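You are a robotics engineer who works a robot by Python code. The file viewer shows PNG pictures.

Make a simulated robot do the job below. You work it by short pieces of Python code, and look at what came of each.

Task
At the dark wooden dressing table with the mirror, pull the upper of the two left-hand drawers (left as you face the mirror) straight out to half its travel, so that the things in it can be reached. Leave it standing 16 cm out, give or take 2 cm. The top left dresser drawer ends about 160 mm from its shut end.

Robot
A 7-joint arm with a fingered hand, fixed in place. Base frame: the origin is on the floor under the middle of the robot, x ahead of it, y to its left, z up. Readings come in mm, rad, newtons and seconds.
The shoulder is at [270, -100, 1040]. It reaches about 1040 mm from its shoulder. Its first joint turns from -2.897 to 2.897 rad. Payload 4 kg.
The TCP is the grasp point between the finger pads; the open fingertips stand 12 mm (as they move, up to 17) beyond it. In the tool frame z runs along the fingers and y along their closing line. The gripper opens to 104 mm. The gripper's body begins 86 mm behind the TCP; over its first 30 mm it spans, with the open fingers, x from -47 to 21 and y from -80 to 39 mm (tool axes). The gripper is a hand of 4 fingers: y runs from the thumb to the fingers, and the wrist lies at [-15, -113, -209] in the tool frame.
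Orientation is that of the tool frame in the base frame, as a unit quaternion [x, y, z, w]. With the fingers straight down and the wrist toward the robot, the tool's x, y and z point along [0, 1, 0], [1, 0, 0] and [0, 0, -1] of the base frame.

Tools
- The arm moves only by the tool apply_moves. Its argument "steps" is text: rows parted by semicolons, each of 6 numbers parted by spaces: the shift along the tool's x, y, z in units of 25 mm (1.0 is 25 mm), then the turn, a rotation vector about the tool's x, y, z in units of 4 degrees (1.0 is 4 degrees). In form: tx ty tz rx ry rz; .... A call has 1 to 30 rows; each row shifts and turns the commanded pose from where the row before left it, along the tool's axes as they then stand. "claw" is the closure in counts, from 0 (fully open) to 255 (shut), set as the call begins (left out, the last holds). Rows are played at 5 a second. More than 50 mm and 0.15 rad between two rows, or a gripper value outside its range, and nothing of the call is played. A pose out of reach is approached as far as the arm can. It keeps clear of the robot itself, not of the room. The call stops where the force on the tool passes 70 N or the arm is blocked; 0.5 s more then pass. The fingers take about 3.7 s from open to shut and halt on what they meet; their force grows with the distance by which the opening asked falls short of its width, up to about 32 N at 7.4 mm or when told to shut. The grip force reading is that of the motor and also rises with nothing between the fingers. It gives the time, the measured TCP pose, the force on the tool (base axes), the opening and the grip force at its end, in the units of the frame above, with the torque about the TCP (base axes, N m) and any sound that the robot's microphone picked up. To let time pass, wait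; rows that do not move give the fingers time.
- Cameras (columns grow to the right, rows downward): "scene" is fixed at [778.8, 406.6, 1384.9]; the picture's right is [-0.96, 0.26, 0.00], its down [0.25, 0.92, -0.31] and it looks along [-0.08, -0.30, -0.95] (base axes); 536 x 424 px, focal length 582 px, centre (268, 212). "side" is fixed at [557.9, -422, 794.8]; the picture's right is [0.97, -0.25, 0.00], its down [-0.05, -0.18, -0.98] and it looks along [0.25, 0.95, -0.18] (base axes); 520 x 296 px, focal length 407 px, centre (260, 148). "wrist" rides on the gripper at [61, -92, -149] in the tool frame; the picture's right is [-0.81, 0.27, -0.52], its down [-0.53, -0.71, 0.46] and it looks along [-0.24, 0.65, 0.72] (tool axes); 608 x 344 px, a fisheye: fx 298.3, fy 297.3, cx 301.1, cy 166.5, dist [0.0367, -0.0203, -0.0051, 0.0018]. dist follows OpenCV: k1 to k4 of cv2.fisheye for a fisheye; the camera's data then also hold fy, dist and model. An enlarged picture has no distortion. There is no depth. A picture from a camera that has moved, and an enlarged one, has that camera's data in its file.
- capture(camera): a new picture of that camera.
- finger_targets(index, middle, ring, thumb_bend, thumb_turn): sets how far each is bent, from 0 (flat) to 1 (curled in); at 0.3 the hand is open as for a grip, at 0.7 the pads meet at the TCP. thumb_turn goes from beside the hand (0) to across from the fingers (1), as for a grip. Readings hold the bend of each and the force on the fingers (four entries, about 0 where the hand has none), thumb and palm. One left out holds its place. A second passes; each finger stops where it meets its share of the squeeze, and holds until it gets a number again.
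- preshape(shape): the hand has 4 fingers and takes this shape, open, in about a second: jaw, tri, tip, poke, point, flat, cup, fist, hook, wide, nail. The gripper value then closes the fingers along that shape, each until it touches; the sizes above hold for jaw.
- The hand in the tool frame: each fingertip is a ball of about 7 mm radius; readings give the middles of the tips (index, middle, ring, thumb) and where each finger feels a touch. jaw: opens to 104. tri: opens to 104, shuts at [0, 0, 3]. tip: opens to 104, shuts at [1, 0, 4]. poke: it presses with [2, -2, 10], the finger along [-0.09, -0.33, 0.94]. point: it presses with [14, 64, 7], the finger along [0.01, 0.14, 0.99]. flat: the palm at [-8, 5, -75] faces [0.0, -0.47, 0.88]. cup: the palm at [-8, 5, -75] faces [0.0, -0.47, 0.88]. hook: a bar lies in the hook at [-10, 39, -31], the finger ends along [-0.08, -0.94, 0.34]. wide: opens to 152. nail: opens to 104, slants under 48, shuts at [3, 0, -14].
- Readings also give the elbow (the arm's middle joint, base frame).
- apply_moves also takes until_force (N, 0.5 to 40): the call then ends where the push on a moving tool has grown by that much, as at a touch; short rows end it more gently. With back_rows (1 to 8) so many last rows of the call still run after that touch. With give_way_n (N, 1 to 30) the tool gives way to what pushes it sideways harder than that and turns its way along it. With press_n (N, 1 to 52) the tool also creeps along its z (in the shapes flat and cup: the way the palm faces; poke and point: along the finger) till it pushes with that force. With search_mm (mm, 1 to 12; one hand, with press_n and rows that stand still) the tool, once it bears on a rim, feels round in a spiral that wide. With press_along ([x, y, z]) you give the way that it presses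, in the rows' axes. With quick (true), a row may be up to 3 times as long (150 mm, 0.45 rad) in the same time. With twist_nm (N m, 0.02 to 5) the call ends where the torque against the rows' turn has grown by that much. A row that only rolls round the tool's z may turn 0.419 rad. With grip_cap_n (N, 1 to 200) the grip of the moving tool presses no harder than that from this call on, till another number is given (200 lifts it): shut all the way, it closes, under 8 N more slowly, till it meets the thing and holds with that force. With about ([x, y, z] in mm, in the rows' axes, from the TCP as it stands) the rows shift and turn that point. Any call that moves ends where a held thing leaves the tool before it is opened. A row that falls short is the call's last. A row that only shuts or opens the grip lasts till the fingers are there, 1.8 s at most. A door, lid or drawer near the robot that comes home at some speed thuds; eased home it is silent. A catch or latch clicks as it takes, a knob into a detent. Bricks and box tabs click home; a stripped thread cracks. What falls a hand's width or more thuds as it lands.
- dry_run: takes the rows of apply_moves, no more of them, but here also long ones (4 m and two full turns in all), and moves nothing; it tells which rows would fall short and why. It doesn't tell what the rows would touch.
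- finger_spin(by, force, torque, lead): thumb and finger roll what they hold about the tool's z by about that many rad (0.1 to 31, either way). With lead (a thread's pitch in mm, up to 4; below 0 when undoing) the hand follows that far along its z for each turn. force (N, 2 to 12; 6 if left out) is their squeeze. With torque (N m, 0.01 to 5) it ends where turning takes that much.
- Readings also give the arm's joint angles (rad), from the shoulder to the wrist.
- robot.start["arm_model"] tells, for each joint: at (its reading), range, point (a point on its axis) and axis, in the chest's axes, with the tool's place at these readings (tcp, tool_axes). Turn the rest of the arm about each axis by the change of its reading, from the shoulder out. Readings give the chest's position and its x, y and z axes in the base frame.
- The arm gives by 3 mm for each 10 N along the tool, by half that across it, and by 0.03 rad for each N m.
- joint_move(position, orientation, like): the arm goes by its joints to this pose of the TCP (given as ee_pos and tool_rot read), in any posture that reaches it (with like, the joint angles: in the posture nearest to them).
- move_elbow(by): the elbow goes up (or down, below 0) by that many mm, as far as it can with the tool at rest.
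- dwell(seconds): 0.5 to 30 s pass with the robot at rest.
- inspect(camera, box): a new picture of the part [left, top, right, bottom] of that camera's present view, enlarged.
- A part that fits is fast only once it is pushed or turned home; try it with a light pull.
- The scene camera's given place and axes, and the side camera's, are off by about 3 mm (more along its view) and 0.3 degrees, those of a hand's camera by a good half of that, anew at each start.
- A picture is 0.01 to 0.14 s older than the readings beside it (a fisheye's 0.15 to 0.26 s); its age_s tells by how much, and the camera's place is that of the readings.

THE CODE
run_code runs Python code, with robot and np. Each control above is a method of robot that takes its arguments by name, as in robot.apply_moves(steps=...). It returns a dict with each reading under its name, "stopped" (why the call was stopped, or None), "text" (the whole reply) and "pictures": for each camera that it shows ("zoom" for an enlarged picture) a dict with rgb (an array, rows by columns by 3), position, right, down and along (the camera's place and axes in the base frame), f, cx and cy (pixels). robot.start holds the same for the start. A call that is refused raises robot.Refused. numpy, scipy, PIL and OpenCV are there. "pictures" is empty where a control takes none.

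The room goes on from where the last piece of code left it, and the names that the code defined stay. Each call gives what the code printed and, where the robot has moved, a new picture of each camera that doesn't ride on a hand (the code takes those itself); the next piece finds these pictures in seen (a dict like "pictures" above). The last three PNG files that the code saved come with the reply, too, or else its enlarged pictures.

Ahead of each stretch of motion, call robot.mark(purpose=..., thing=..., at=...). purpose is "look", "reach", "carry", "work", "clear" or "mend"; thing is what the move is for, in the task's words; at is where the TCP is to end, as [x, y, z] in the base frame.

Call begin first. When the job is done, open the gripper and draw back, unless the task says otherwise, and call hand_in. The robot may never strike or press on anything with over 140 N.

Request:
begin()

```text
The code runs in /workdir/runs/start0.
t: 0.0
ee_pos: [704.9, 217.0, 742.2]
tool_rot: [0.707, 0.707, 0.0, -0.001]
force: [-0.1, 0.3, -0.2]
torque: [-0.03, 0.03, 0.02]
gripper_width: 103.7
gripper_force: 0.1
shape: jaw
bend: [0.3, 0.3, 0.3, 0.3, 0.97]
finger forces: [0.0, 0.1, 0.0, 0.0, 0.0, 0.1]
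fingertips: [[6.3, 58.6, 2.9], [-10.7, 58.6, 3.4], [-27.9, 58.7, 0.5], [0.3, -59.2, 1.5]]
joint angles: [-0.962, 0.798, -0.244, 2.164, 0.85, -0.387, -0.049]
elbow: [465.0, 167.8, 1309.3]
chest position: [272.0, 0.7, 1039.6]
chest axes: [[1.0, -0.0002, -0.0017], [0.0002, 1.0, -0.0003], [0.0017, 0.0003, 1.0]]
at 0 s; pictures: scene, side
```

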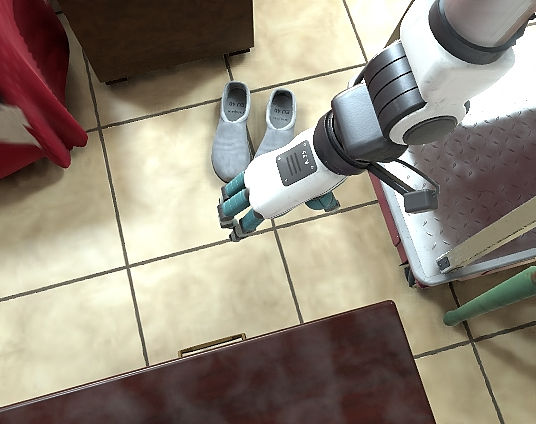

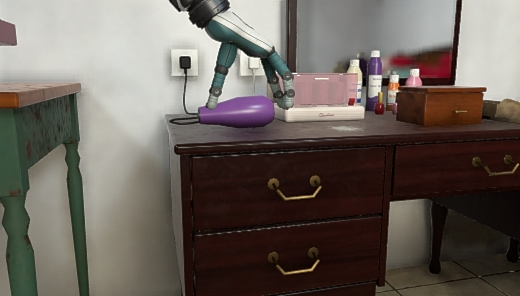

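```python
from PIL import Image
import json
s=robot.start
print(s.keys())
print(s['arm_model'])
for k,p in s['pictures'].items():
    print(k,{a:b for a,b in p.items() if a!='rgb'})
z1=robot.inspect(camera='side',box=[250,160,340,215])
z2=robot.inspect(camera='scene',box=[165,310,265,380])
w=robot.capture(camera='wrist')
for z in (z1,z2,w):
    for k,p in z['pictures'].items():
        print(k,p['rgb'].shape,{a:b for a,b in p.items() if a!='rgb'})
Image.fromarray(z1['pictures']['zoom']['rgb']).save('z1.png')
Image.fromarray(z2['pictures']['zoom']['rgb']).save('z2.png')
Image.fromarray(w['pictures']['wrist']['rgb']).save('w.png')
```

```text
dict_keys(['stopped', 'text', 't', 'ee_pos', 'tool_rot', 'force', 'torque', 'gripper_width', 'gripper_force', 'shape', 'bend', 'finger forces', 'fingertips', 'joint angles', 'elbow', 'chest position', 'chest axes', 'pictures', 'arm_model'])
{'at': [-0.9622, 0.79727, -0.24365, 2.16473, 0.84998, -0.38746, -0.04852], 'range': [[-2.86234, 2.86234], [-1.46608, 2.05949], [-2.56563, 2.56563], [0.03491, 2.56563], [-2.86234, 2.86234], [-2.00713, 2.00713], [-3.00197, 3.00197]], 'point': [[-1.5, -100.3, -142.9], [-1.7, -100.3, 1.1], [50.1, -25.7, 90.1], [194.7, 165.3, 269.9], [252.4, 196.4, 161.4], [318.4, 201.1, -85.6], [360.6, 201.1, -141.4]], 'axis': [[0.0017, 0.0003, -1.0], [-0.8205, 0.5717, -0.0012], [0.4079, 0.5868, 0.6995], [-0.6996, 0.6931, -0.1736], [0.258, 0.0185, -0.966], [0.0387, 0.9988, 0.0295], [0.6037, 0.0002, -0.7972]], 'slides': [False, False, False, False, False, False, False], 'tcp': [432.3, 216.2, -294.6], 'tool_axes': [[0.0001, 1.0, 0.0003], [1.0, -0.0001, 0.0023], [0.0023, 0.0003, -1.0]]}
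scene {'position': array([ 778.8,  406.6, 1384.9]), 'right': array([-0.9646,  0.2638,  0.    ]), 'down': array([ 0.2506,  0.9164, -0.312 ]), 'along': array([-0.0823, -0.301 , -0.9501]), 'f': 582.5, 'cx': 268.0, 'cy': 212.0, 'age_s': 0.038}
wrist {'position': array([614.7, 278.4, 889. ]), 'right': array([ 0.2754, -0.8098,  0.518 ]), 'down': array([-0.7132, -0.5334, -0.4547]), 'along': array([ 0.6445, -0.2442, -0.7246]), 'f': 298.3, 'cx': 301.1, 'cy': 166.5, 'fy': 297.3, 'dist': array([ 0.0367, -0.0203, -0.0051,  0.0018]), 'model': 'fisheye', 'age_s': 0.219}
side {'position': array([ 557.9, -422. ,  794.8]), 'right': array([ 0.9679, -0.2512,  0.    ]), 'down': array([-0.0463, -0.1782, -0.9829]), 'along': array([ 0.2469,  0.9514, -0.1841]), 'f': 406.6, 'cx': 260.0, 'cy': 148.0, 'age_s': 0.052}
zoom (296, 520, 3) {'position': array([ 557.9, -422. ,  794.8]), 'right': array([ 0.9679, -0.2512,  0.    ]), 'down': array([-0.0463, -0.1782, -0.9829]), 'along': array([ 0.2469,  0.9514, -0.1841]), 'f': 2188.4, 'cx': 71.6, 'cy': -64.6, 'age_s': 0.052}
zoom (424, 536, 3) {'position': array([ 778.8,  406.6, 1384.9]), 'right': array([-0.9646,  0.2638,  0.    ]), 'down': array([ 0.2506,  0.9164, -0.312 ]), 'along': array([-0.0823, -0.301 , -0.9501]), 'f': 3122.0, 'cx': 552.1, 'cy': -500.9, 'age_s': 0.038}
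wrist (344, 608, 3) {'position': array([614.7, 278.4, 889. ]), 'right': array([ 0.2754, -0.8098,  0.518 ]), 'down': array([-0.7132, -0.5334, -0.4547]), 'along': array([ 0.6445, -0.2442, -0.7246]), 'f': 298.3, 'cx': 301.1, 'cy': 166.5, 'fy': 297.3, 'dist': array([ 0.0367, -0.0203, -0.0051,  0.0018]), 'model': 'fisheye', 'age_s': 0.219}
at 0 s; pictures: z1.png, z2.png, w.png
```

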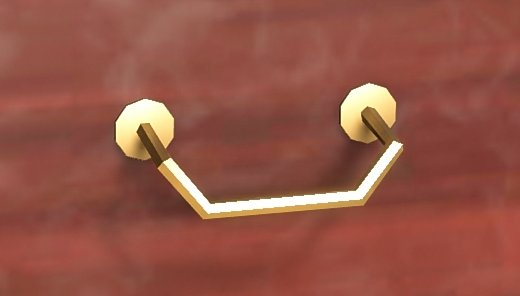

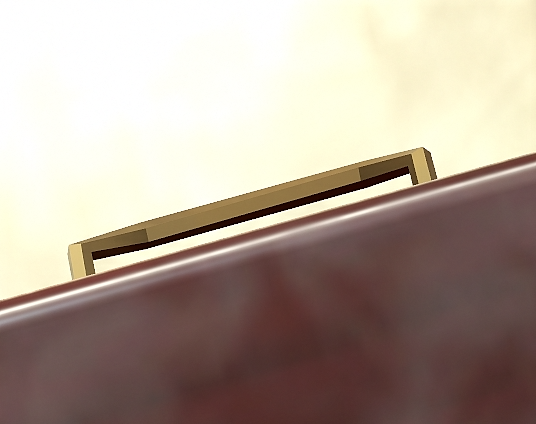

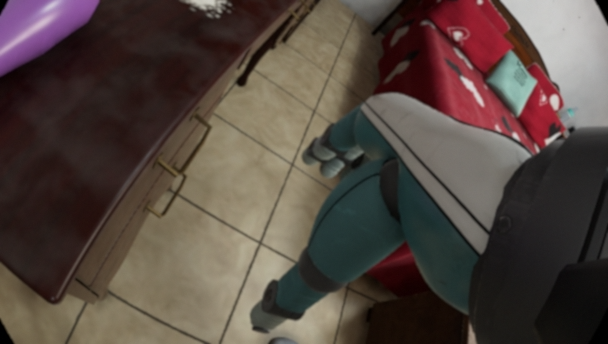

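```python
import cv2
def ray(p,u,v):
    if p.get('model')=='fisheye':
        K=np.array([[p['f'],0,p['cx']],[0,p['fy'],p['cy']],[0,0,1]])
        x,y=cv2.fisheye.undistortPoints(np.array([[[u,v]]],float),K,np.array(p['dist']))[0,0]
    else:
        x=(u-p['cx'])/p['f'];y=(v-p['cy'])/p['f']
    d=np.array(p['along'])+x*np.array(p['right'])+y*np.array(p['down'])
    return np.array(p['position']),d/np.linalg.norm(d)
def tri(*rs):
    A=np.zeros((3,3));b=np.zeros(3)
    for o,d in rs:
        M=np.eye(3)-np.outer(d,d);A+=M;b+=M@o
    x=np.linalg.solve(A,b)
    return x.round(1),[round(float(np.linalg.norm(np.cross(x-o,d))),1) for o,d in rs]
def proj(p,X):
    d=np.array(X)-p['position']
    c=np.array([d@p['right'],d@p['down'],d@p['along']])
    if p.get('model')=='fisheye':
        K=np.array([[p['f'],0,p['cx']],[0,p['fy'],p['cy']],[0,0,1]])
        return cv2.fisheye.distortPoints(np.array([[c[:2]/c[2]]]),K,np.array(p['dist']))[0,0]
    return np.array([p['cx']+p['f']*c[0]/c[2],p['cy']+p['f']*c[1]/c[2]])
S=z1['pictures']['zoom'];C=z2['pictures']['zoom']
for n,a,b in [('L',(163,163),(424,152)),('R',(398,146),(78,248)),('BL',(207,209),(360,172)),('BR',(361,196),(147,232))]:
    print(n,tri(ray(S,*a),ray(C,*b)))
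z3=robot.inspect(camera='side',box=[160,125,260,185])
z4=robot.inspect(camera='scene',box=[340,280,440,360])
z5=robot.inspect(camera='side',box=[160,130,420,290])
Image.fromarray(z3['pictures']['zoom']['rgb']).save('z1.png')
Image.fromarray(z4['pictures']['zoom']['rgb']).save('z2.png')
Image.fromarray(z5['pictures']['zoom']['rgb']).resize((1040,592),Image.LANCZOS).save('z3.png')
```

```text
L (array([784.5, 310.5, 567.3]), [2.2, 2.2])
R (array([876.1, 310.6, 567.2]), [2.0, 2.0])
BL (array([801.7, 309.1, 549. ]), [2.8, 2.8])
BR (array([860.5, 309. , 549.4]), [1.4, 1.4])
at 0 s; pictures: z1.png, z2.png, z3.png
```

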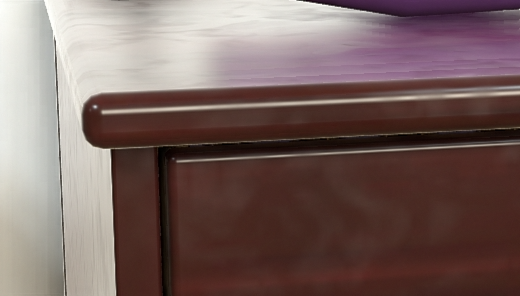

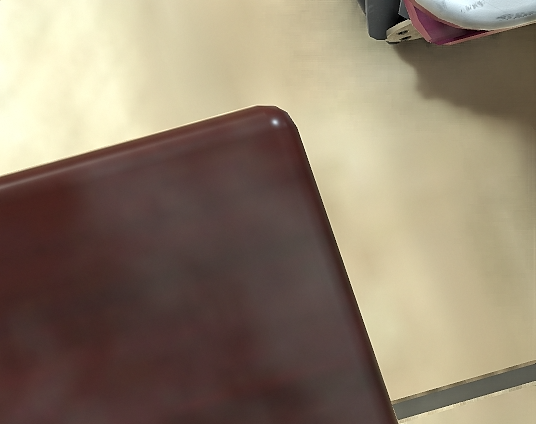

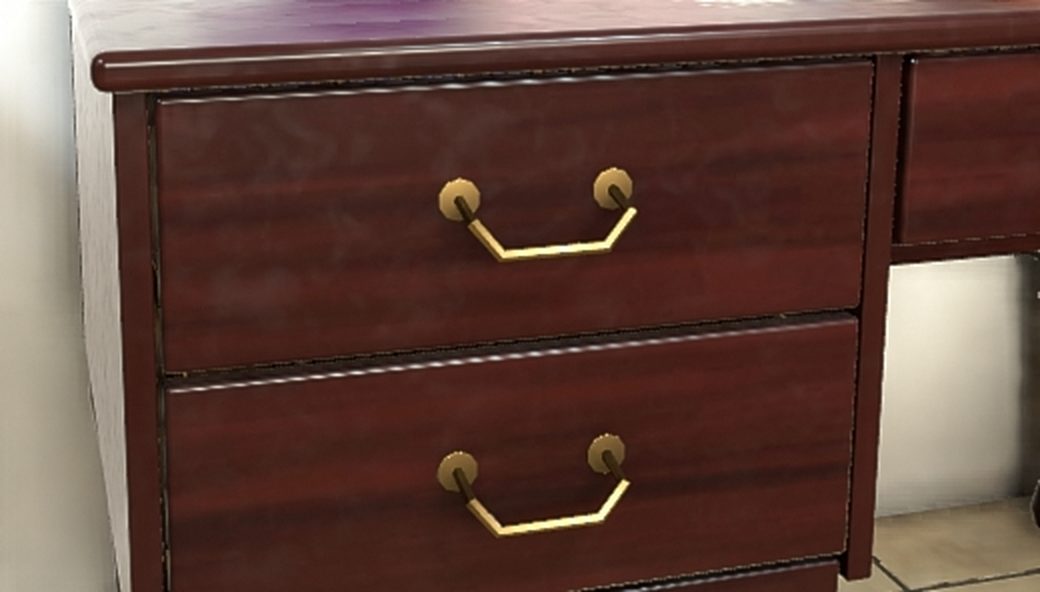

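```python
def hit(r,ax,val):
    o,d=r;return (o+d*(val-o[ax])/d[ax]).round(1)
for uv,x in [((144,129),784.5),((368,113),876.1)]:
    for y in (330,335,340,345,350): print(hit(ray(S,*uv),1,y))
for uv in [(163,163),(398,146),(207,209),(361,196)]: print('side only',hit(ray(S,*uv),1,310))
print('corner',tri(ray(z3['pictures']['zoom'],95,107),ray(z4['pictures']['zoom'],277,118)))
for uv in [(0,177),(255,106)]: print(hit(ray(z4['pictures']['zoom'],*uv),2,655))
for uv in [(0,302),(535,154)]: print(hit(ray(C,*uv),2,655))
W=w['pictures']['wrist']
for X in [[784.5,310.5,567.3],[876.1,310.6,567.2],[801.7,309.1,549],[860.5,309,549.4]]: print(proj(W,X))
z6=robot.inspect(camera='wrist',box=[120,95,240,225])
Wz=z6['pictures']['zoom']
print({a:b for a,b in Wz.items() if a!='rgb'},Wz['rgb'].shape)
for X in [[784.5,310.5,567.3],[876.1,310.6,567.2],[801.7,309.1,549],[860.5,309,549.4]]: print(proj(Wz,X))
im=Image.fromarray(Wz['rgb']);im.resize((im.width*2,im.height*2),Image.LANCZOS).save('z1.png')
im=Image.fromarray(s['pictures']['scene']['rgb']);im.resize((im.width*2,im.height*2),Image.LANCZOS).save('z2.png')
im=Image.fromarray(s['pictures']['side']['rgb']);im.resize((im.width*2,im.height*2),Image.LANCZOS).save('z3.png')
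```

```text
[780.8 330.  575. ]
[782.2 335.  573.5]
[783.7 340.  572.1]
[785.2 345.  570.6]
[786.7 350.  569.1]
[869.6 330.  575. ]
[871.7 335.  573.6]
[873.7 340.  572.1]
[875.8 345.  570.7]
[877.9 350.  569.2]
side only [782.1 310.  567.6]
side only [873.6 310.  567.3]
side only [799.1 310.  548.8]
side only [859.4 310.  549. ]
corner (array([596.1, 331.8, 658.4]), [1.9, 1.9])
[664.7 327.3 655. ]
[601.4 327.3 655. ]
[887.  327.3 655. ]
[761.2 327.4 655. ]
[177.82930154 173.28286112]
[212.57210774 124.65321926]
[182.91573939 170.3250277 ]
[204.56197932 139.58119557]
{'position': array([614.7, 278.4, 889. ]), 'right': array([ 0.2754, -0.8098,  0.518 ]), 'down': array([-0.7132, -0.5334, -0.4547]), 'along': array([ 0.6445, -0.2442, -0.7246]), 'f': 1209.7, 'cx': 852.7, 'cy': 335.4, 'age_s': 0.219} (608, 608, 3)
[325.47832991 364.50748382]
[481.67138202 159.42633387]
[349.54753938 351.73927895]
[447.45736448 222.02146206]
at 0 s; pictures: z1.png, z2.png, z3.png
```

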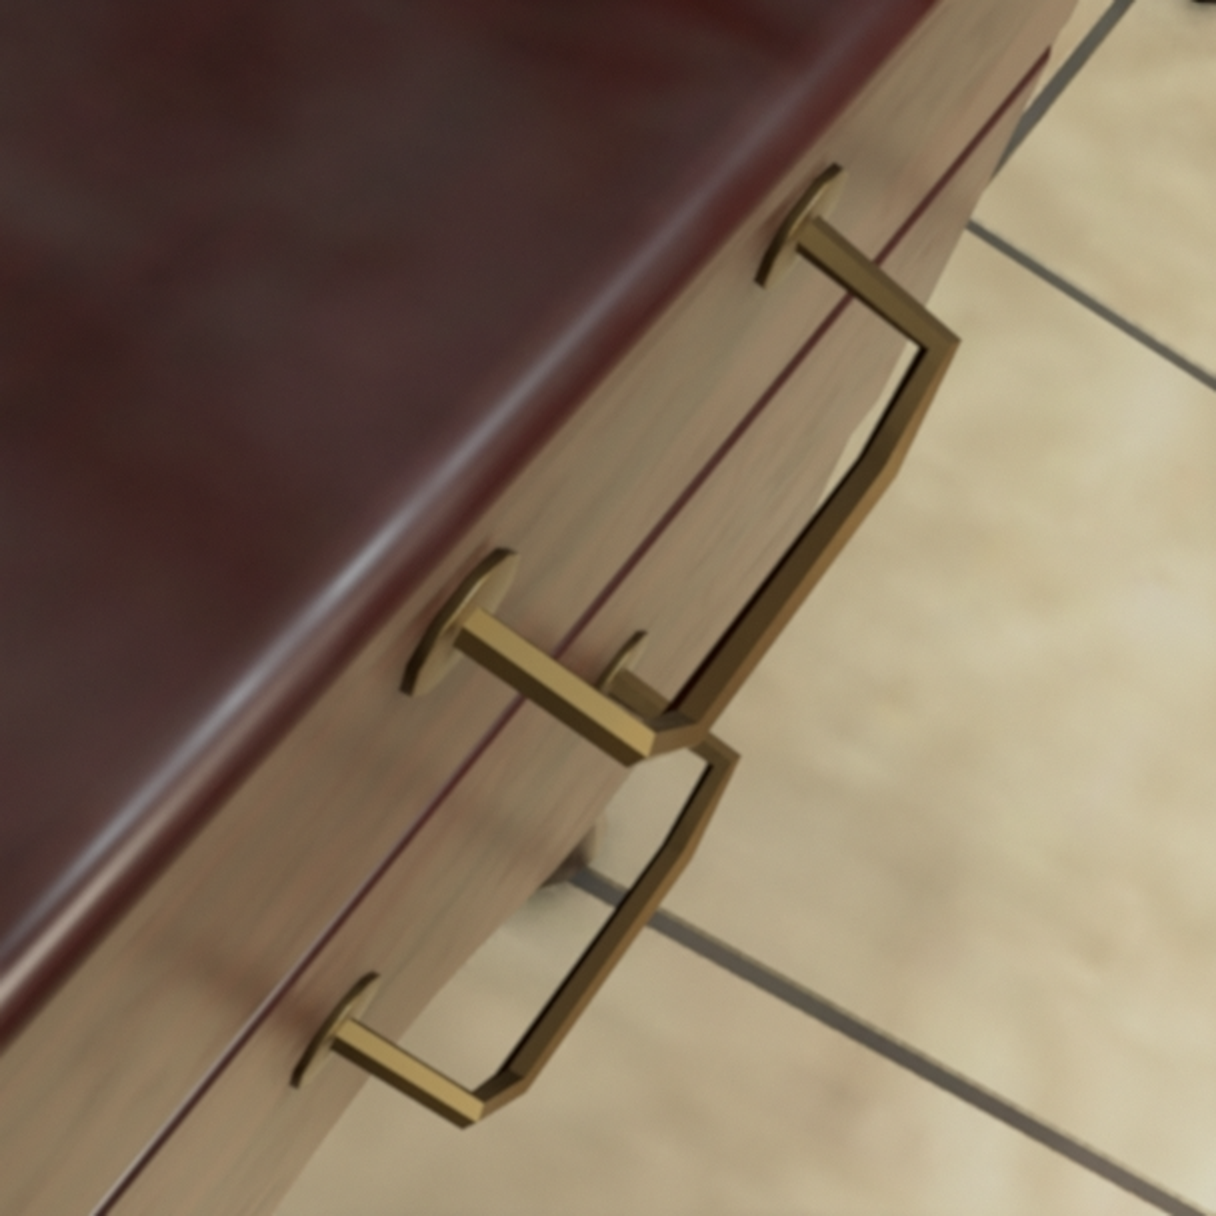

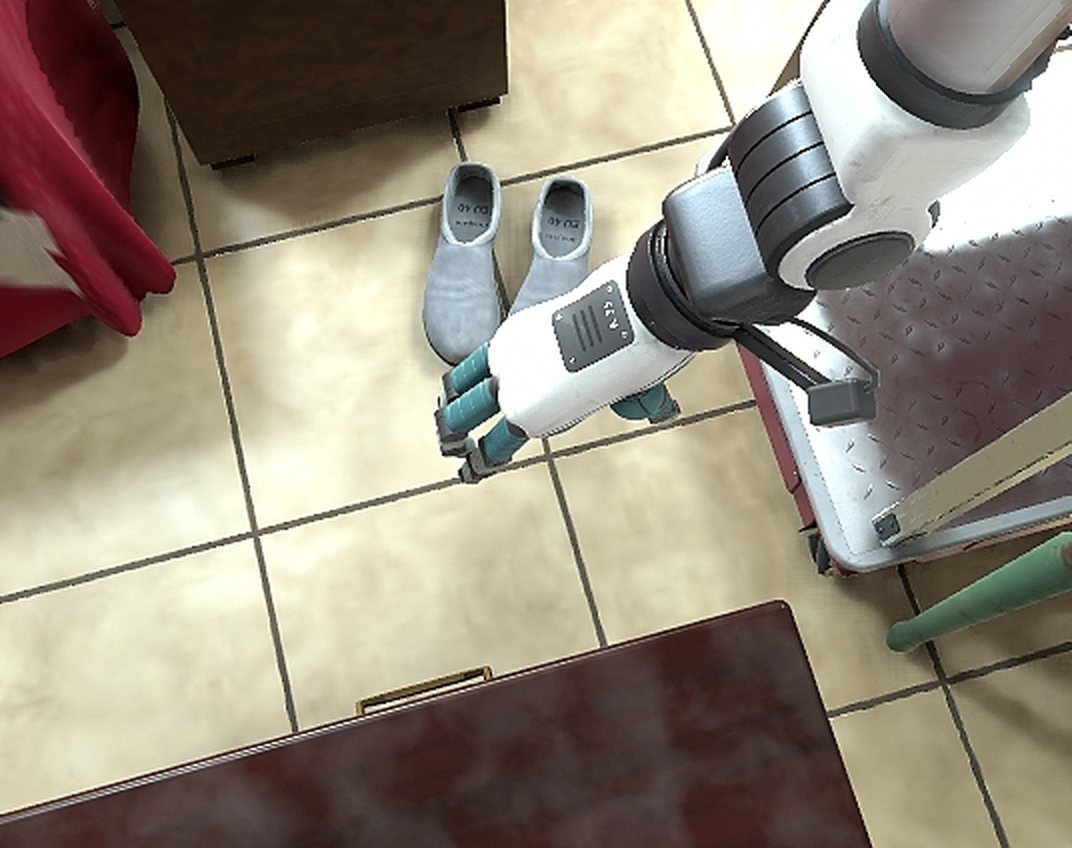

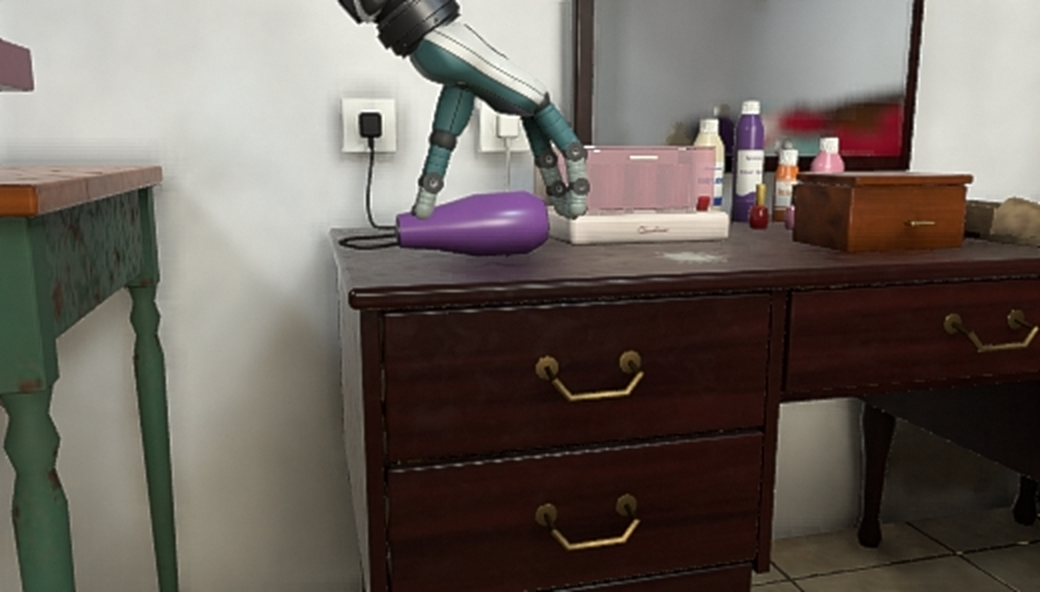

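```python
for n,a,b,c in [('L',(163,163),(424,152),(642,746)),('R',(398,146),(78,248),(942,341)),('BL',(207,210),(360,172),(688,722)),('BR',(361,197),(147,232),(877,468))]:
    c=(c[0]/2,c[1]/2)
    print(n,tri(ray(S,*a),ray(C,*b),ray(Wz,*c)),tri(ray(S,*a),ray(Wz,*c)))
for n,a,c in [('rosL',(144,129),(467,625)),('rosR',(368,113),(806,232))]:
    c=(c[0]/2,c[1]/2)
    print(n,tri(ray(S,*a),ray(Wz,*c)))
```

```text
L (array([783.8, 310.3, 566.6]), [1.7, 2.9, 1.6]) (array([781.8, 310. , 567.4]), [0.3, 0.3])
R (array([875. , 311. , 565.5]), [1.7, 3.4, 3.1]) (array([872.7, 311.1, 566.1]), [1.6, 1.6])
BL (array([800.9, 309. , 547.8]), [2.1, 3.6, 1.9]) (array([798.5, 308.8, 548.8]), [0.2, 0.2])
BR (array([859.4, 309.1, 547.5]), [1.4, 2.7, 2.9]) (array([857.4, 308.9, 548.1]), [1.7, 1.7])
rosL (array([782.1, 336.5, 572.8]), [0.7, 0.7])
rosR (array([871.2, 336.6, 572.3]), [1.4, 1.4])
at 0 s; pictures: none, as the robot has not moved
```

```python
from scipy.spatial.transform import Rotation as Rot, Slerp
def rows_from(p0,R0,poses):
    out=[];p=np.array(p0,float);R=R0
    for q,Q in poses:
        t=R.inv().apply(np.array(q)-p)/25
        r=np.degrees((R.inv()*Q).as_rotvec())/4
        out.append(' '.join(f'{v:.4f}' for v in [*t,*r]));p=np.array(q,float);R=Q
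    return '; '.join(out)
th=np.radians(40);c_,s_=np.cos(th),np.sin(th)
Rg=Rot.from_matrix(np.array([[-1,0,0],[0,s_,c_],[0,c_,-s_]]).T)
bar=np.array([829,309.5,548.3])
pg=bar-Rg.apply([-9,0,-3])
pre=pg-Rg.apply([0,0,45])
p0=np.array(s['ee_pos']);R0=Rot.from_quat(s['tool_rot'])
N=22
sl=Slerp([0,1],Rot.concatenate([R0,Rg]))
ctrl=pre-Rg.apply([0,0,70])
poses=[]
for i in range(1,N+1):
    u=i/N;u=u*u*(3-2*u)
    poses.append(((1-u)**2*p0+2*u*(1-u)*ctrl+u*u*pre,sl(u)))
box=np.array([[x,y,z] for x in(-47,24) for y in(-68,74) for z in(-129,15)]+[[80,-92,-149]])
for q,Q in poses[::2]+poses[-1:]:
    P=q+Q.apply(box);print(q.round(),P[:,1].max().round(),P[:,2].min().round())
reach=rows_from(p0,R0,poses)
print(pg,pre)
d=robot.dry_run(steps=rows_from(p0,R0,poses+[(pg,Rg),(pg+[0,-80,0],Rg),(pg+[0,-160,0],Rg),(pg+[0,-160,0]-Rg.apply([0,0,100]),Rg)]))
print(d['text'])
```

```text
[706. 217. 741.] 295.0 725.0
[716. 218. 730.] 285.0 711.0
[733. 220. 711.] 266.0 686.0
[753. 223. 688.] 272.0 655.0
[774. 228. 663.] 287.0 621.0
[791. 235. 640.] 302.0 589.0
[805. 244. 618.] 314.0 562.0
[813. 254. 601.] 324.0 541.0
[818. 264. 588.] 330.0 527.0
[820. 272. 580.] 334.0 518.0
[820. 277. 576.] 336.0 514.0
[820. 277. 575.] 336.0 514.0
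[820.         311.79813333 546.37163717] [820.         277.32613339 575.29707961]
every row is in reach
fingertips at the last pose, as now bent (base frame): [[813.0, 114.0, 654.0], [830.0, 115.0, 655.0], [847.0, 112.0, 657.0], [819.0, 38.0, 566.0]]
at 0 s; pictures: scene, side
```

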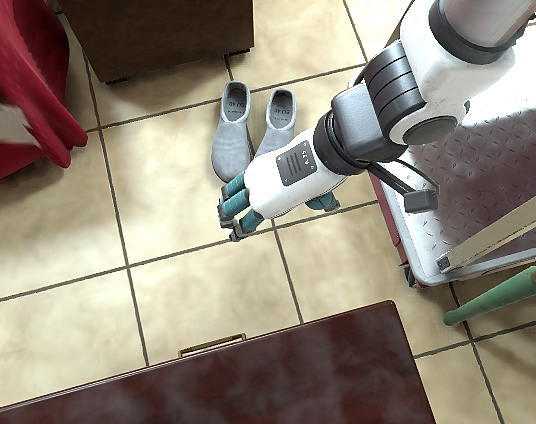

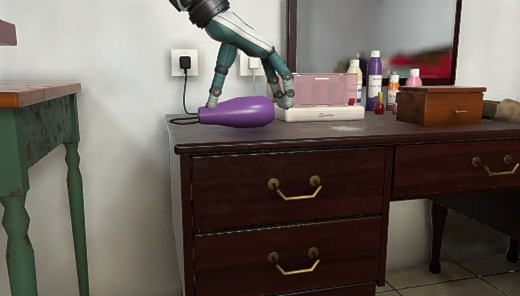

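```python
robot.mark(purpose='reach',thing='handle of the top left dresser drawer',at=pg.round(1).tolist())
r=robot.apply_moves(steps=reach,claw=196)
print(r['text'])
cur=(pre.copy(),Rg)
def look(sb=[230,130,350,220],cb=[150,260,290,380]):
    a=robot.inspect(camera='side',box=sb)['pictures']['zoom']
    b=robot.inspect(camera='scene',box=cb)['pictures']['zoom']
    c=robot.capture(camera='wrist')['pictures']['wrist']
    for n,p in (('z1',a),('z2',b),('z3',c)):
        im=Image.fromarray(p['rgb']);im.resize((im.width*2,im.height*2),Image.LANCZOS).save(n+'.png')
    return a,b,c
a,b,c=look()
```

```text
t: 5.5
ee_pos: [819.1, 276.2, 576.3]
tool_rot: [0.0, 0.907, 0.421, 0.0]
force: [-0.5, 0.2, 0.6]
torque: [-0.01, 0.04, -0.02]
gripper_width: 24.8
gripper_force: 0.1
shape: jaw
bend: [0.61, 0.61, 0.61, 0.61, 1.0]
finger forces: [0.1, 0.1, 0.0, 0.1, 0.0, 0.0]
fingertips: [[6.2, 19.1, 3.7], [-11.2, 19.4, 3.9], [-26.4, 19.6, 0.3], [0.2, -19.4, 2.8]]
joint angles: [-0.3, 1.648, -0.08, 1.164, -1.271, -1.494, 0.339]
elbow: [671.1, 23.6, 970.5]
joints allow a turn about the tool's z of: [5.236, -3.84]
chest position: [272.4, 0.3, 1039.5]
chest axes: [[1.0, 0.0, -0.002], [0.0, 1.0, 0.0002], [0.002, -0.0002, 1.0]]
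at 6 s; pictures: scene, side, z1.png, z2.png, z3.png
```

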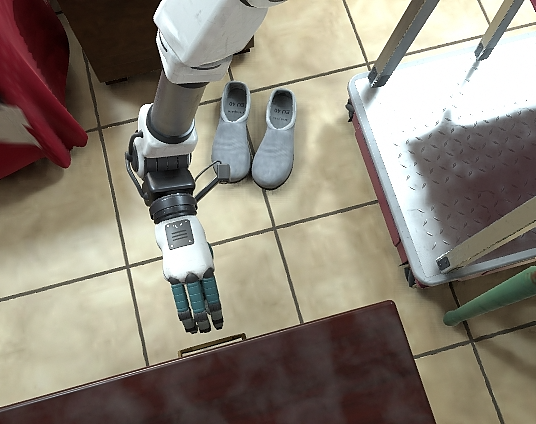

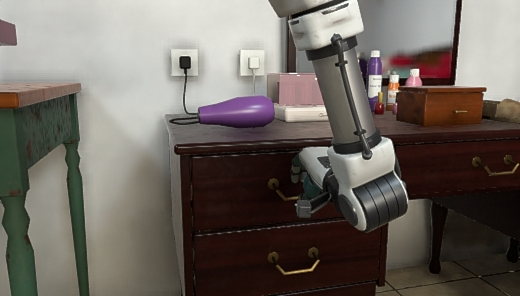

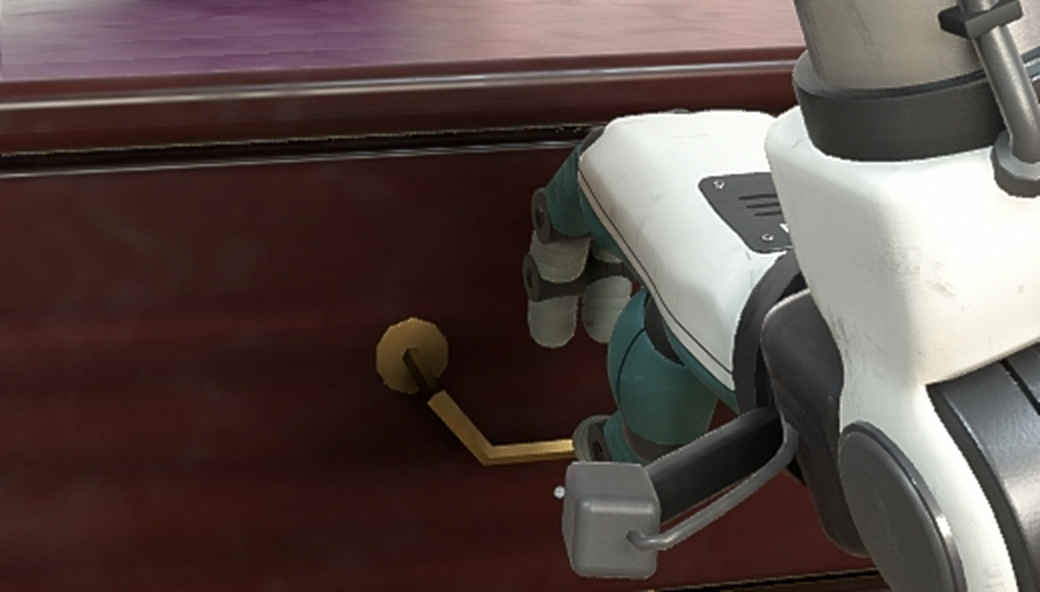

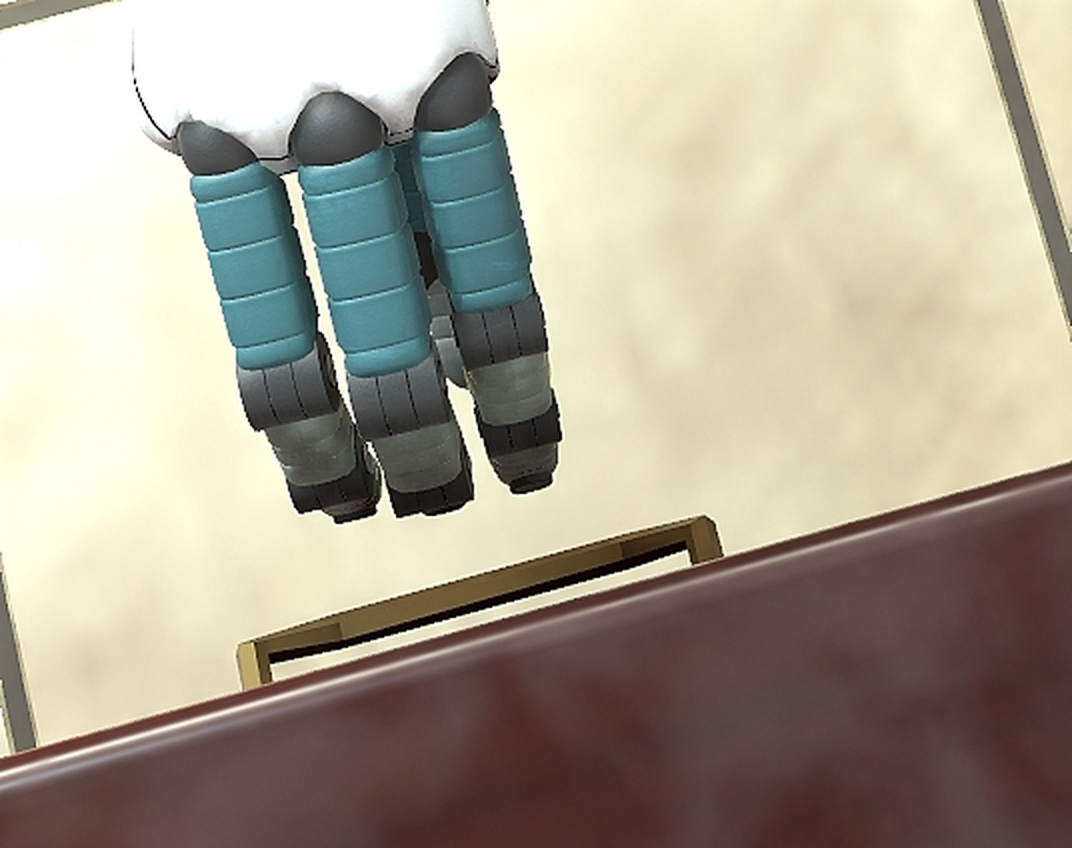

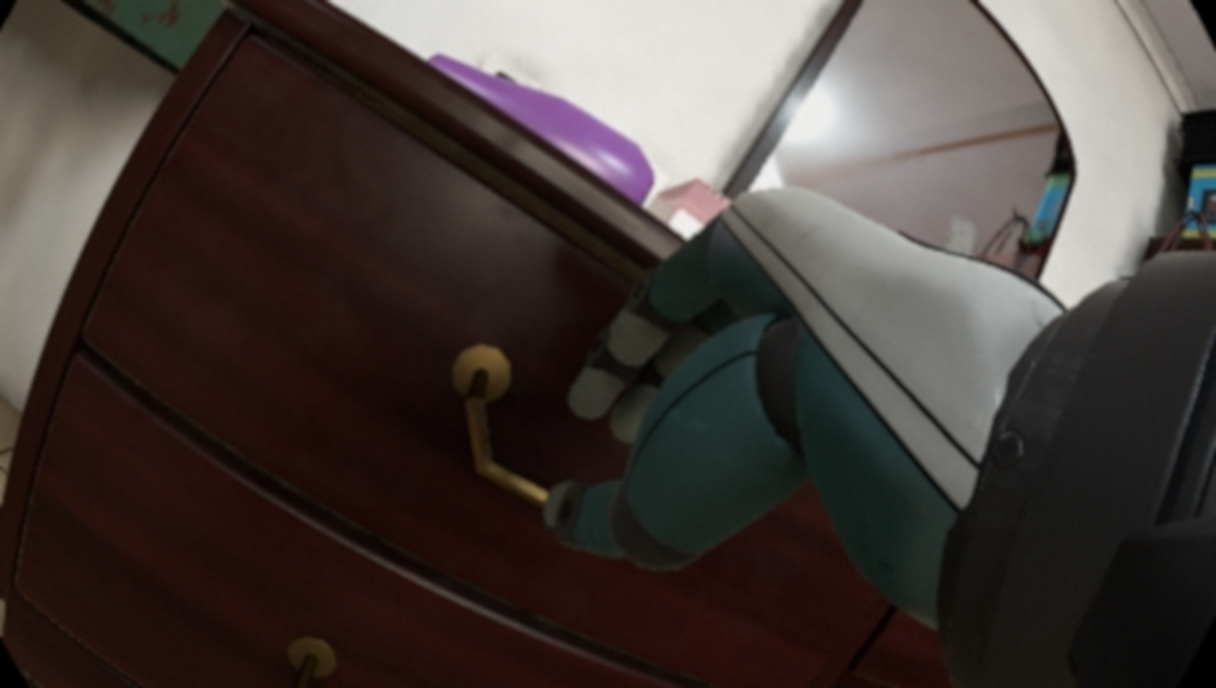

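```python
R=Rot.from_quat(r['tool_rot']);tips=np.array(r['ee_pos'])+R.apply(r['fingertips'])
print(tips.round(1))
for p in (a,b,c): print([(2*proj(p,t)).round() for t in tips])
print('BL',tri(ray(c,484/2,467/2),ray(Wz,344,361)),2*proj(c,[800,309.5,548.3]))
print('rosL',tri(ray(c,482/2,373/2),ray(Wz,467/2,625/2)))
```

```text
[[812.9 291.4 588.5]
 [830.3 291.7 588.6]
 [845.5 289.1 591.1]
 [818.9 265.8 559.7]]
[array([555., 337.]), array([610., 333.]), array([662., 324.]), array([603., 457.])]
[array([545., 451.]), array([457., 477.]), array([375., 483.]), array([496., 353.])]
[array([588., 387.]), array([630., 412.]), array([671., 430.]), array([568., 495.])]
BL (array([801.9, 309.4, 542.5]), [0.2, 0.2]) [487.29809125 451.21151196]
rosL (array([785.6, 337.6, 567.1]), [1.2, 1.2])
at 6 s; pictures: none, as the robot has not moved
```

```python
pg=np.array([820.5,312.0,543.0])
robot.mark(purpose='reach',thing='handle of the top left dresser drawer',at=pg.tolist())
poses=[(cur[0]+(pg-cur[0])*i/10,Rg) for i in range(1,11)]
r=robot.apply_moves(steps=rows_from(*cur,poses),until_force=6)
print(r['text'])
cur=(pg.copy(),Rg)
if r['stopped'] is None and np.linalg.norm(r['force'])<4:
    r=robot.apply_moves(steps='0 0 0 0 0 0',claw=255)
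    print(r['text'])
a,b,c=look()
cz=robot.inspect(camera='wrist',box=[210,140,350,270])['pictures']['zoom']
Image.fromarray(cz['rgb']).save('z3.png')
```

```text
t: 8.0
ee_pos: [821.5, 310.6, 544.1]
tool_rot: [-0.001, 0.907, 0.421, -0.001]
force: [-0.1, 0.2, 0.7]
torque: [0.0, -0.01, 0.0]
gripper_width: 24.8
gripper_force: 0.1
shape: jaw
bend: [0.61, 0.61, 0.61, 0.61, 1.0]
finger forces: [0.0, 0.0, 0.0, 0.0, 0.0, 0.1]
fingertips: [[6.2, 19.1, 3.7], [-11.2, 19.4, 3.9], [-26.4, 19.6, 0.3], [0.2, -19.4, 2.8]]
joint angles: [-0.337, 1.747, -0.054, 1.002, -1.25, -1.438, 0.387]
elbow: [658.1, 32.7, 925.7]
joints allow a turn about the tool's z of: [5.061, -3.491]
chest position: [272.4, 0.4, 1039.5]
chest axes: [[1.0, 0.0, -0.002], [0.0, 1.0, 0.0001], [0.002, -0.0001, 1.0]]
t: 9.9
ee_pos: [818.1, 312.1, 537.4]
tool_rot: [0.001, 0.907, 0.42, -0.003]
force: [2.4, 1.9, -7.1]
mean force: [0.59, 1.02, -1.04]
torque: [0.09, 0.03, 0.02]
gripper_width: 0.1
gripper_force: 31.6
shape: jaw
bend: [0.72, 0.72, 0.71, 0.7, 1.0]
finger forces: [15.9, 0.0, 2.4, 0.0, 30.0, 0.0]
fingertips: [[5.9, 1.3, 1.7], [-10.5, 1.5, 1.1], [-27.4, 3.5, -0.5], [-0.7, -4.3, 0.8]]
touch: [[5.4, 1.1, -2.7], -, [-26.7, 2.4, -6.1], [-0.2, -3.1, -5.3]]
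joint angles: [-0.339, 1.759, -0.054, 0.991, -1.25, -1.433, 0.391]
elbow: [657.7, 32.5, 921.8]
joints allow a turn about the tool's z of: [5.061, -3.491]
chest position: [273.6, -0.5, 1039.1]
chest axes: [[1.0, 0.0, -0.0024], [0.0, 1.0, -0.0003], [0.0024, 0.0003, 1.0]]
at 10 s; pictures: scene, side, z1.png, z2.png, z3.png
```

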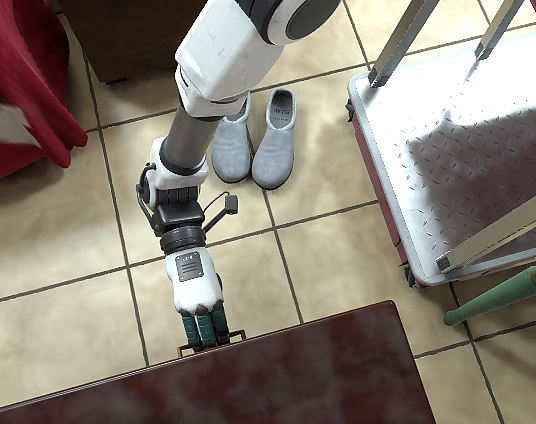

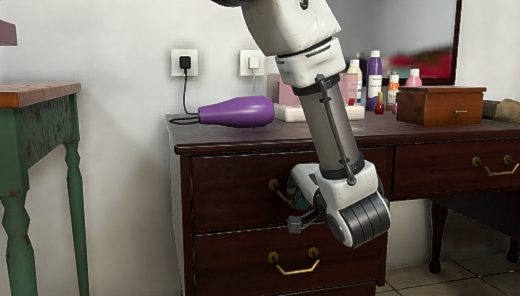

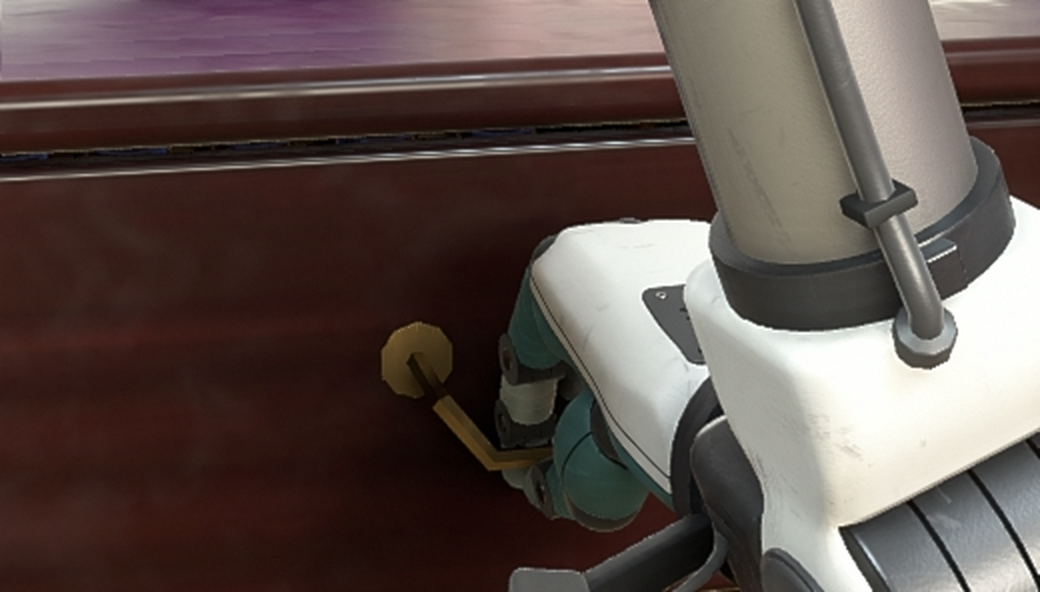

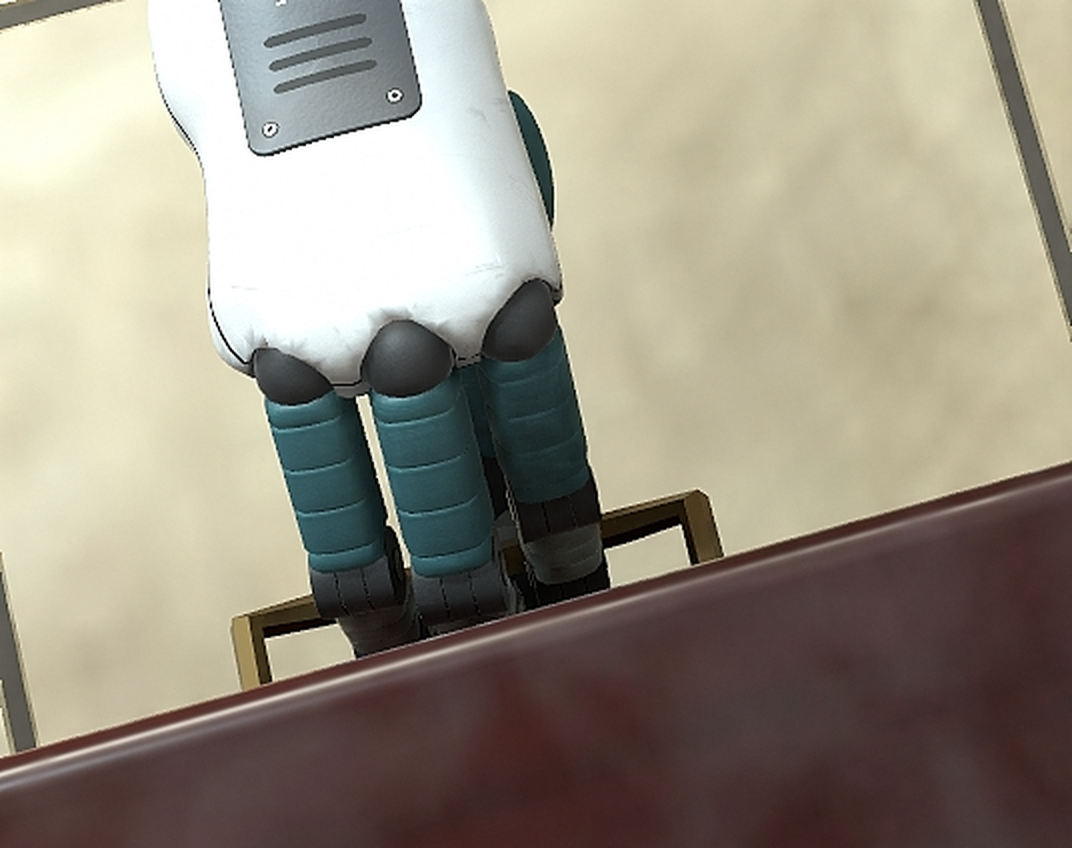

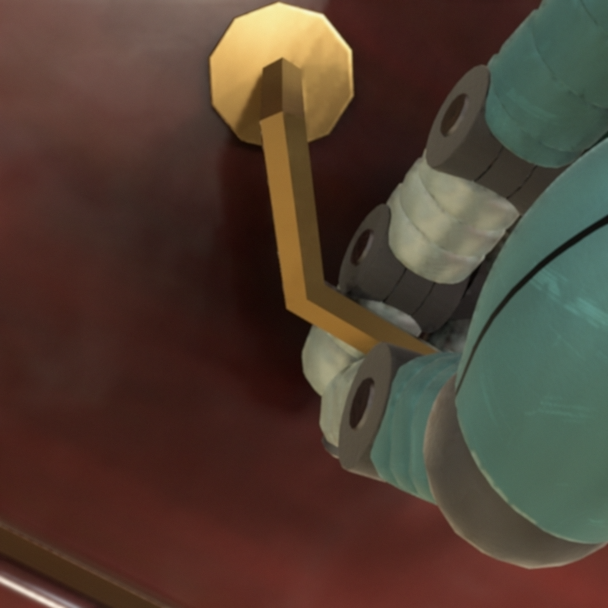

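```python
print('now out', hit(ray(C,424,152),2,566)-hit(ray(b,697/2,497/2),2,566))
goal=cur[0]+np.array([0,-155,0])
robot.mark(purpose='work',thing='top left dresser drawer',at=(np.array(r['ee_pos'])+[0,-155,0]).round(1).tolist())
N=20;poses=[]
for i in range(1,N+1):
    u=i/N;u=u*u*(3-2*u);poses.append((cur[0]+(goal-cur[0])*u,Rg))
r=robot.apply_moves(steps=rows_from(*cur,poses),until_force=35)
print(r['stopped']);print(r['text'])
cur=(goal,Rg)
a,b,c=look(sb=[160,130,440,296],cb=[110,170,250,290])
```

```text
now out [-0.6  5.1  0. ]
None
t: 16.9
ee_pos: [820.2, 157.3, 539.2]
tool_rot: [0.001, 0.907, 0.422, -0.001]
force: [2.6, 3.8, -7.6]
torque: [0.08, 0.03, 0.05]
gripper_width: 0.1
gripper_force: 32.3
shape: jaw
bend: [0.71, 0.73, 0.71, 0.7, 1.0]
finger forces: [18.1, 0.0, 1.6, 0.0, 34.6, 0.0]
fingertips: [[6.0, 1.4, 2.5], [-8.5, 0.4, 0.9], [-27.3, 1.7, -0.9], [0.6, -5.1, 2.9]]
touch: [[5.4, 1.3, -2.7], -, [-28.3, 2.8, -5.2], [1.0, -3.3, -3.9]]
joint angles: [-0.148, 1.73, -0.166, 1.119, -1.37, -1.623, 0.316]
elbow: [678.7, -45.9, 933.0]
joints allow a turn about the tool's z of: [5.411, -3.665]
chest position: [273.2, 0.3, 1037.7]
chest axes: [[1.0, 0.0, -0.0025], [0.0, 1.0, 0.0003], [0.0025, -0.0003, 1.0]]
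at 17 s; pictures: scene, side, z1.png, z2.png, z3.png
```

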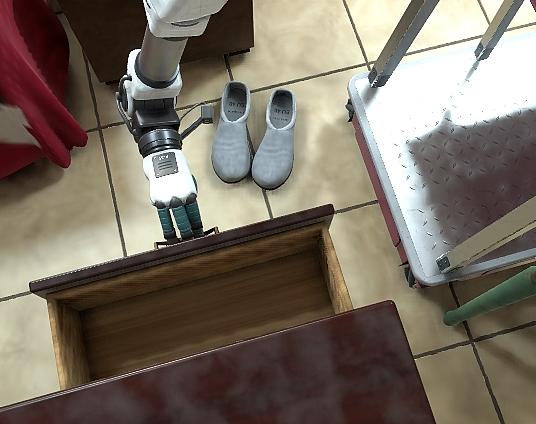

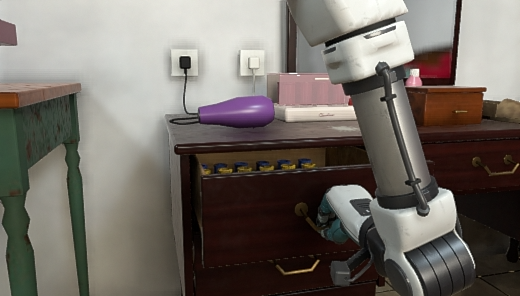

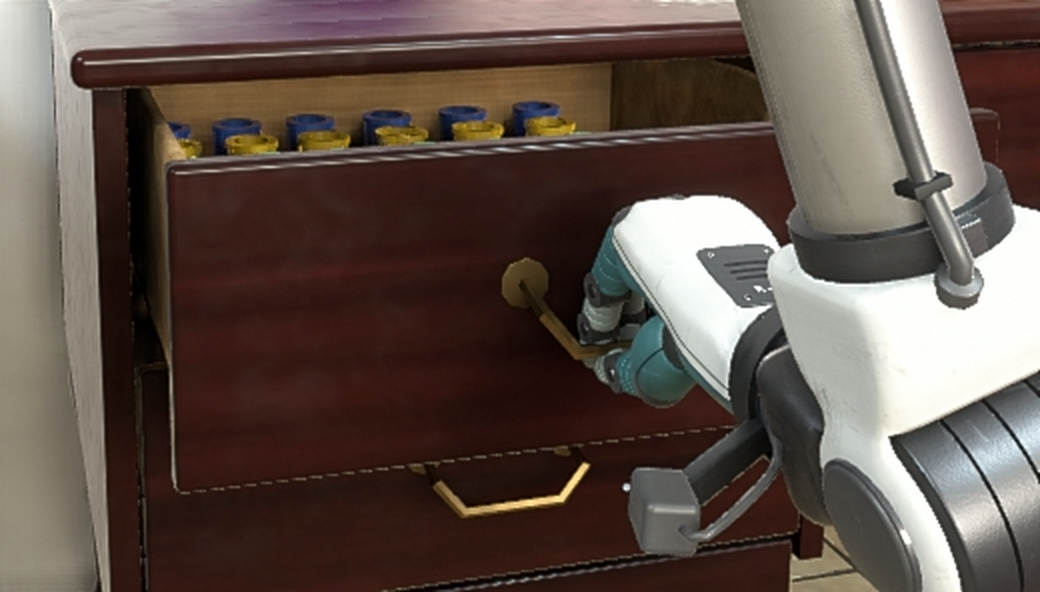

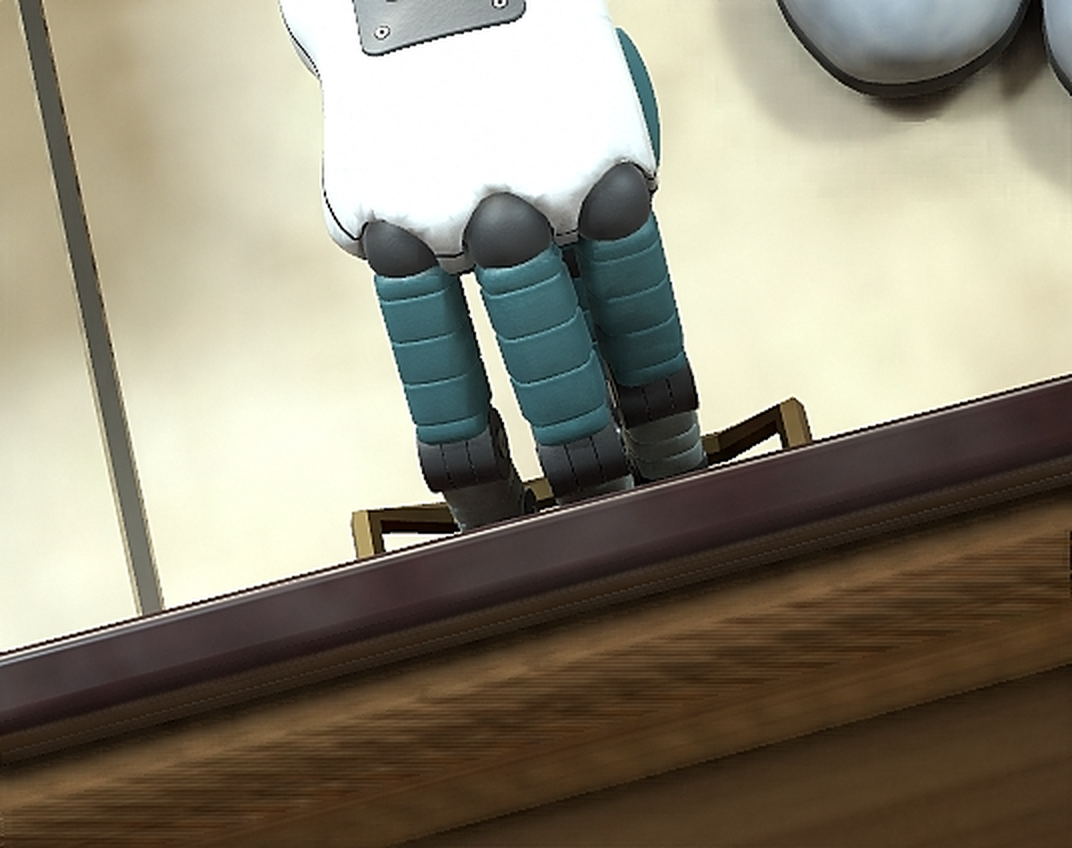

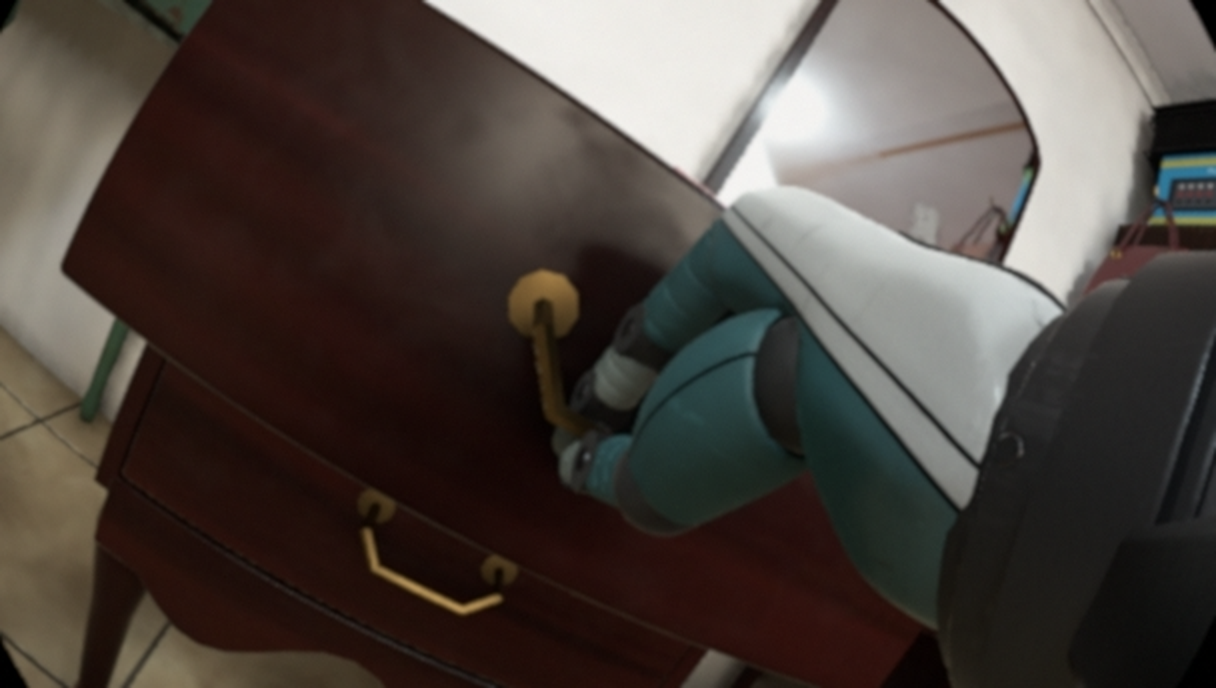

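```python
print('L', hit(ray(C,424,152),2,566)-hit(ray(b,792/2,404/2),2,566))
print('R', hit(ray(C,78,248),2,566)-hit(ray(b,364/2,516/2),2,566))
print('side rosette', hit(ray(S,144,129),0,782.1)-hit(ray(a,525/2,283/2),0,782.1))
```

```text
L [ -0.7 160.    0. ]
R [1.000e-01 1.598e+02 0.000e+00]
side rosette [  0.  161.   -0.9]
at 17 s; pictures: none, as the robot has not moved
```

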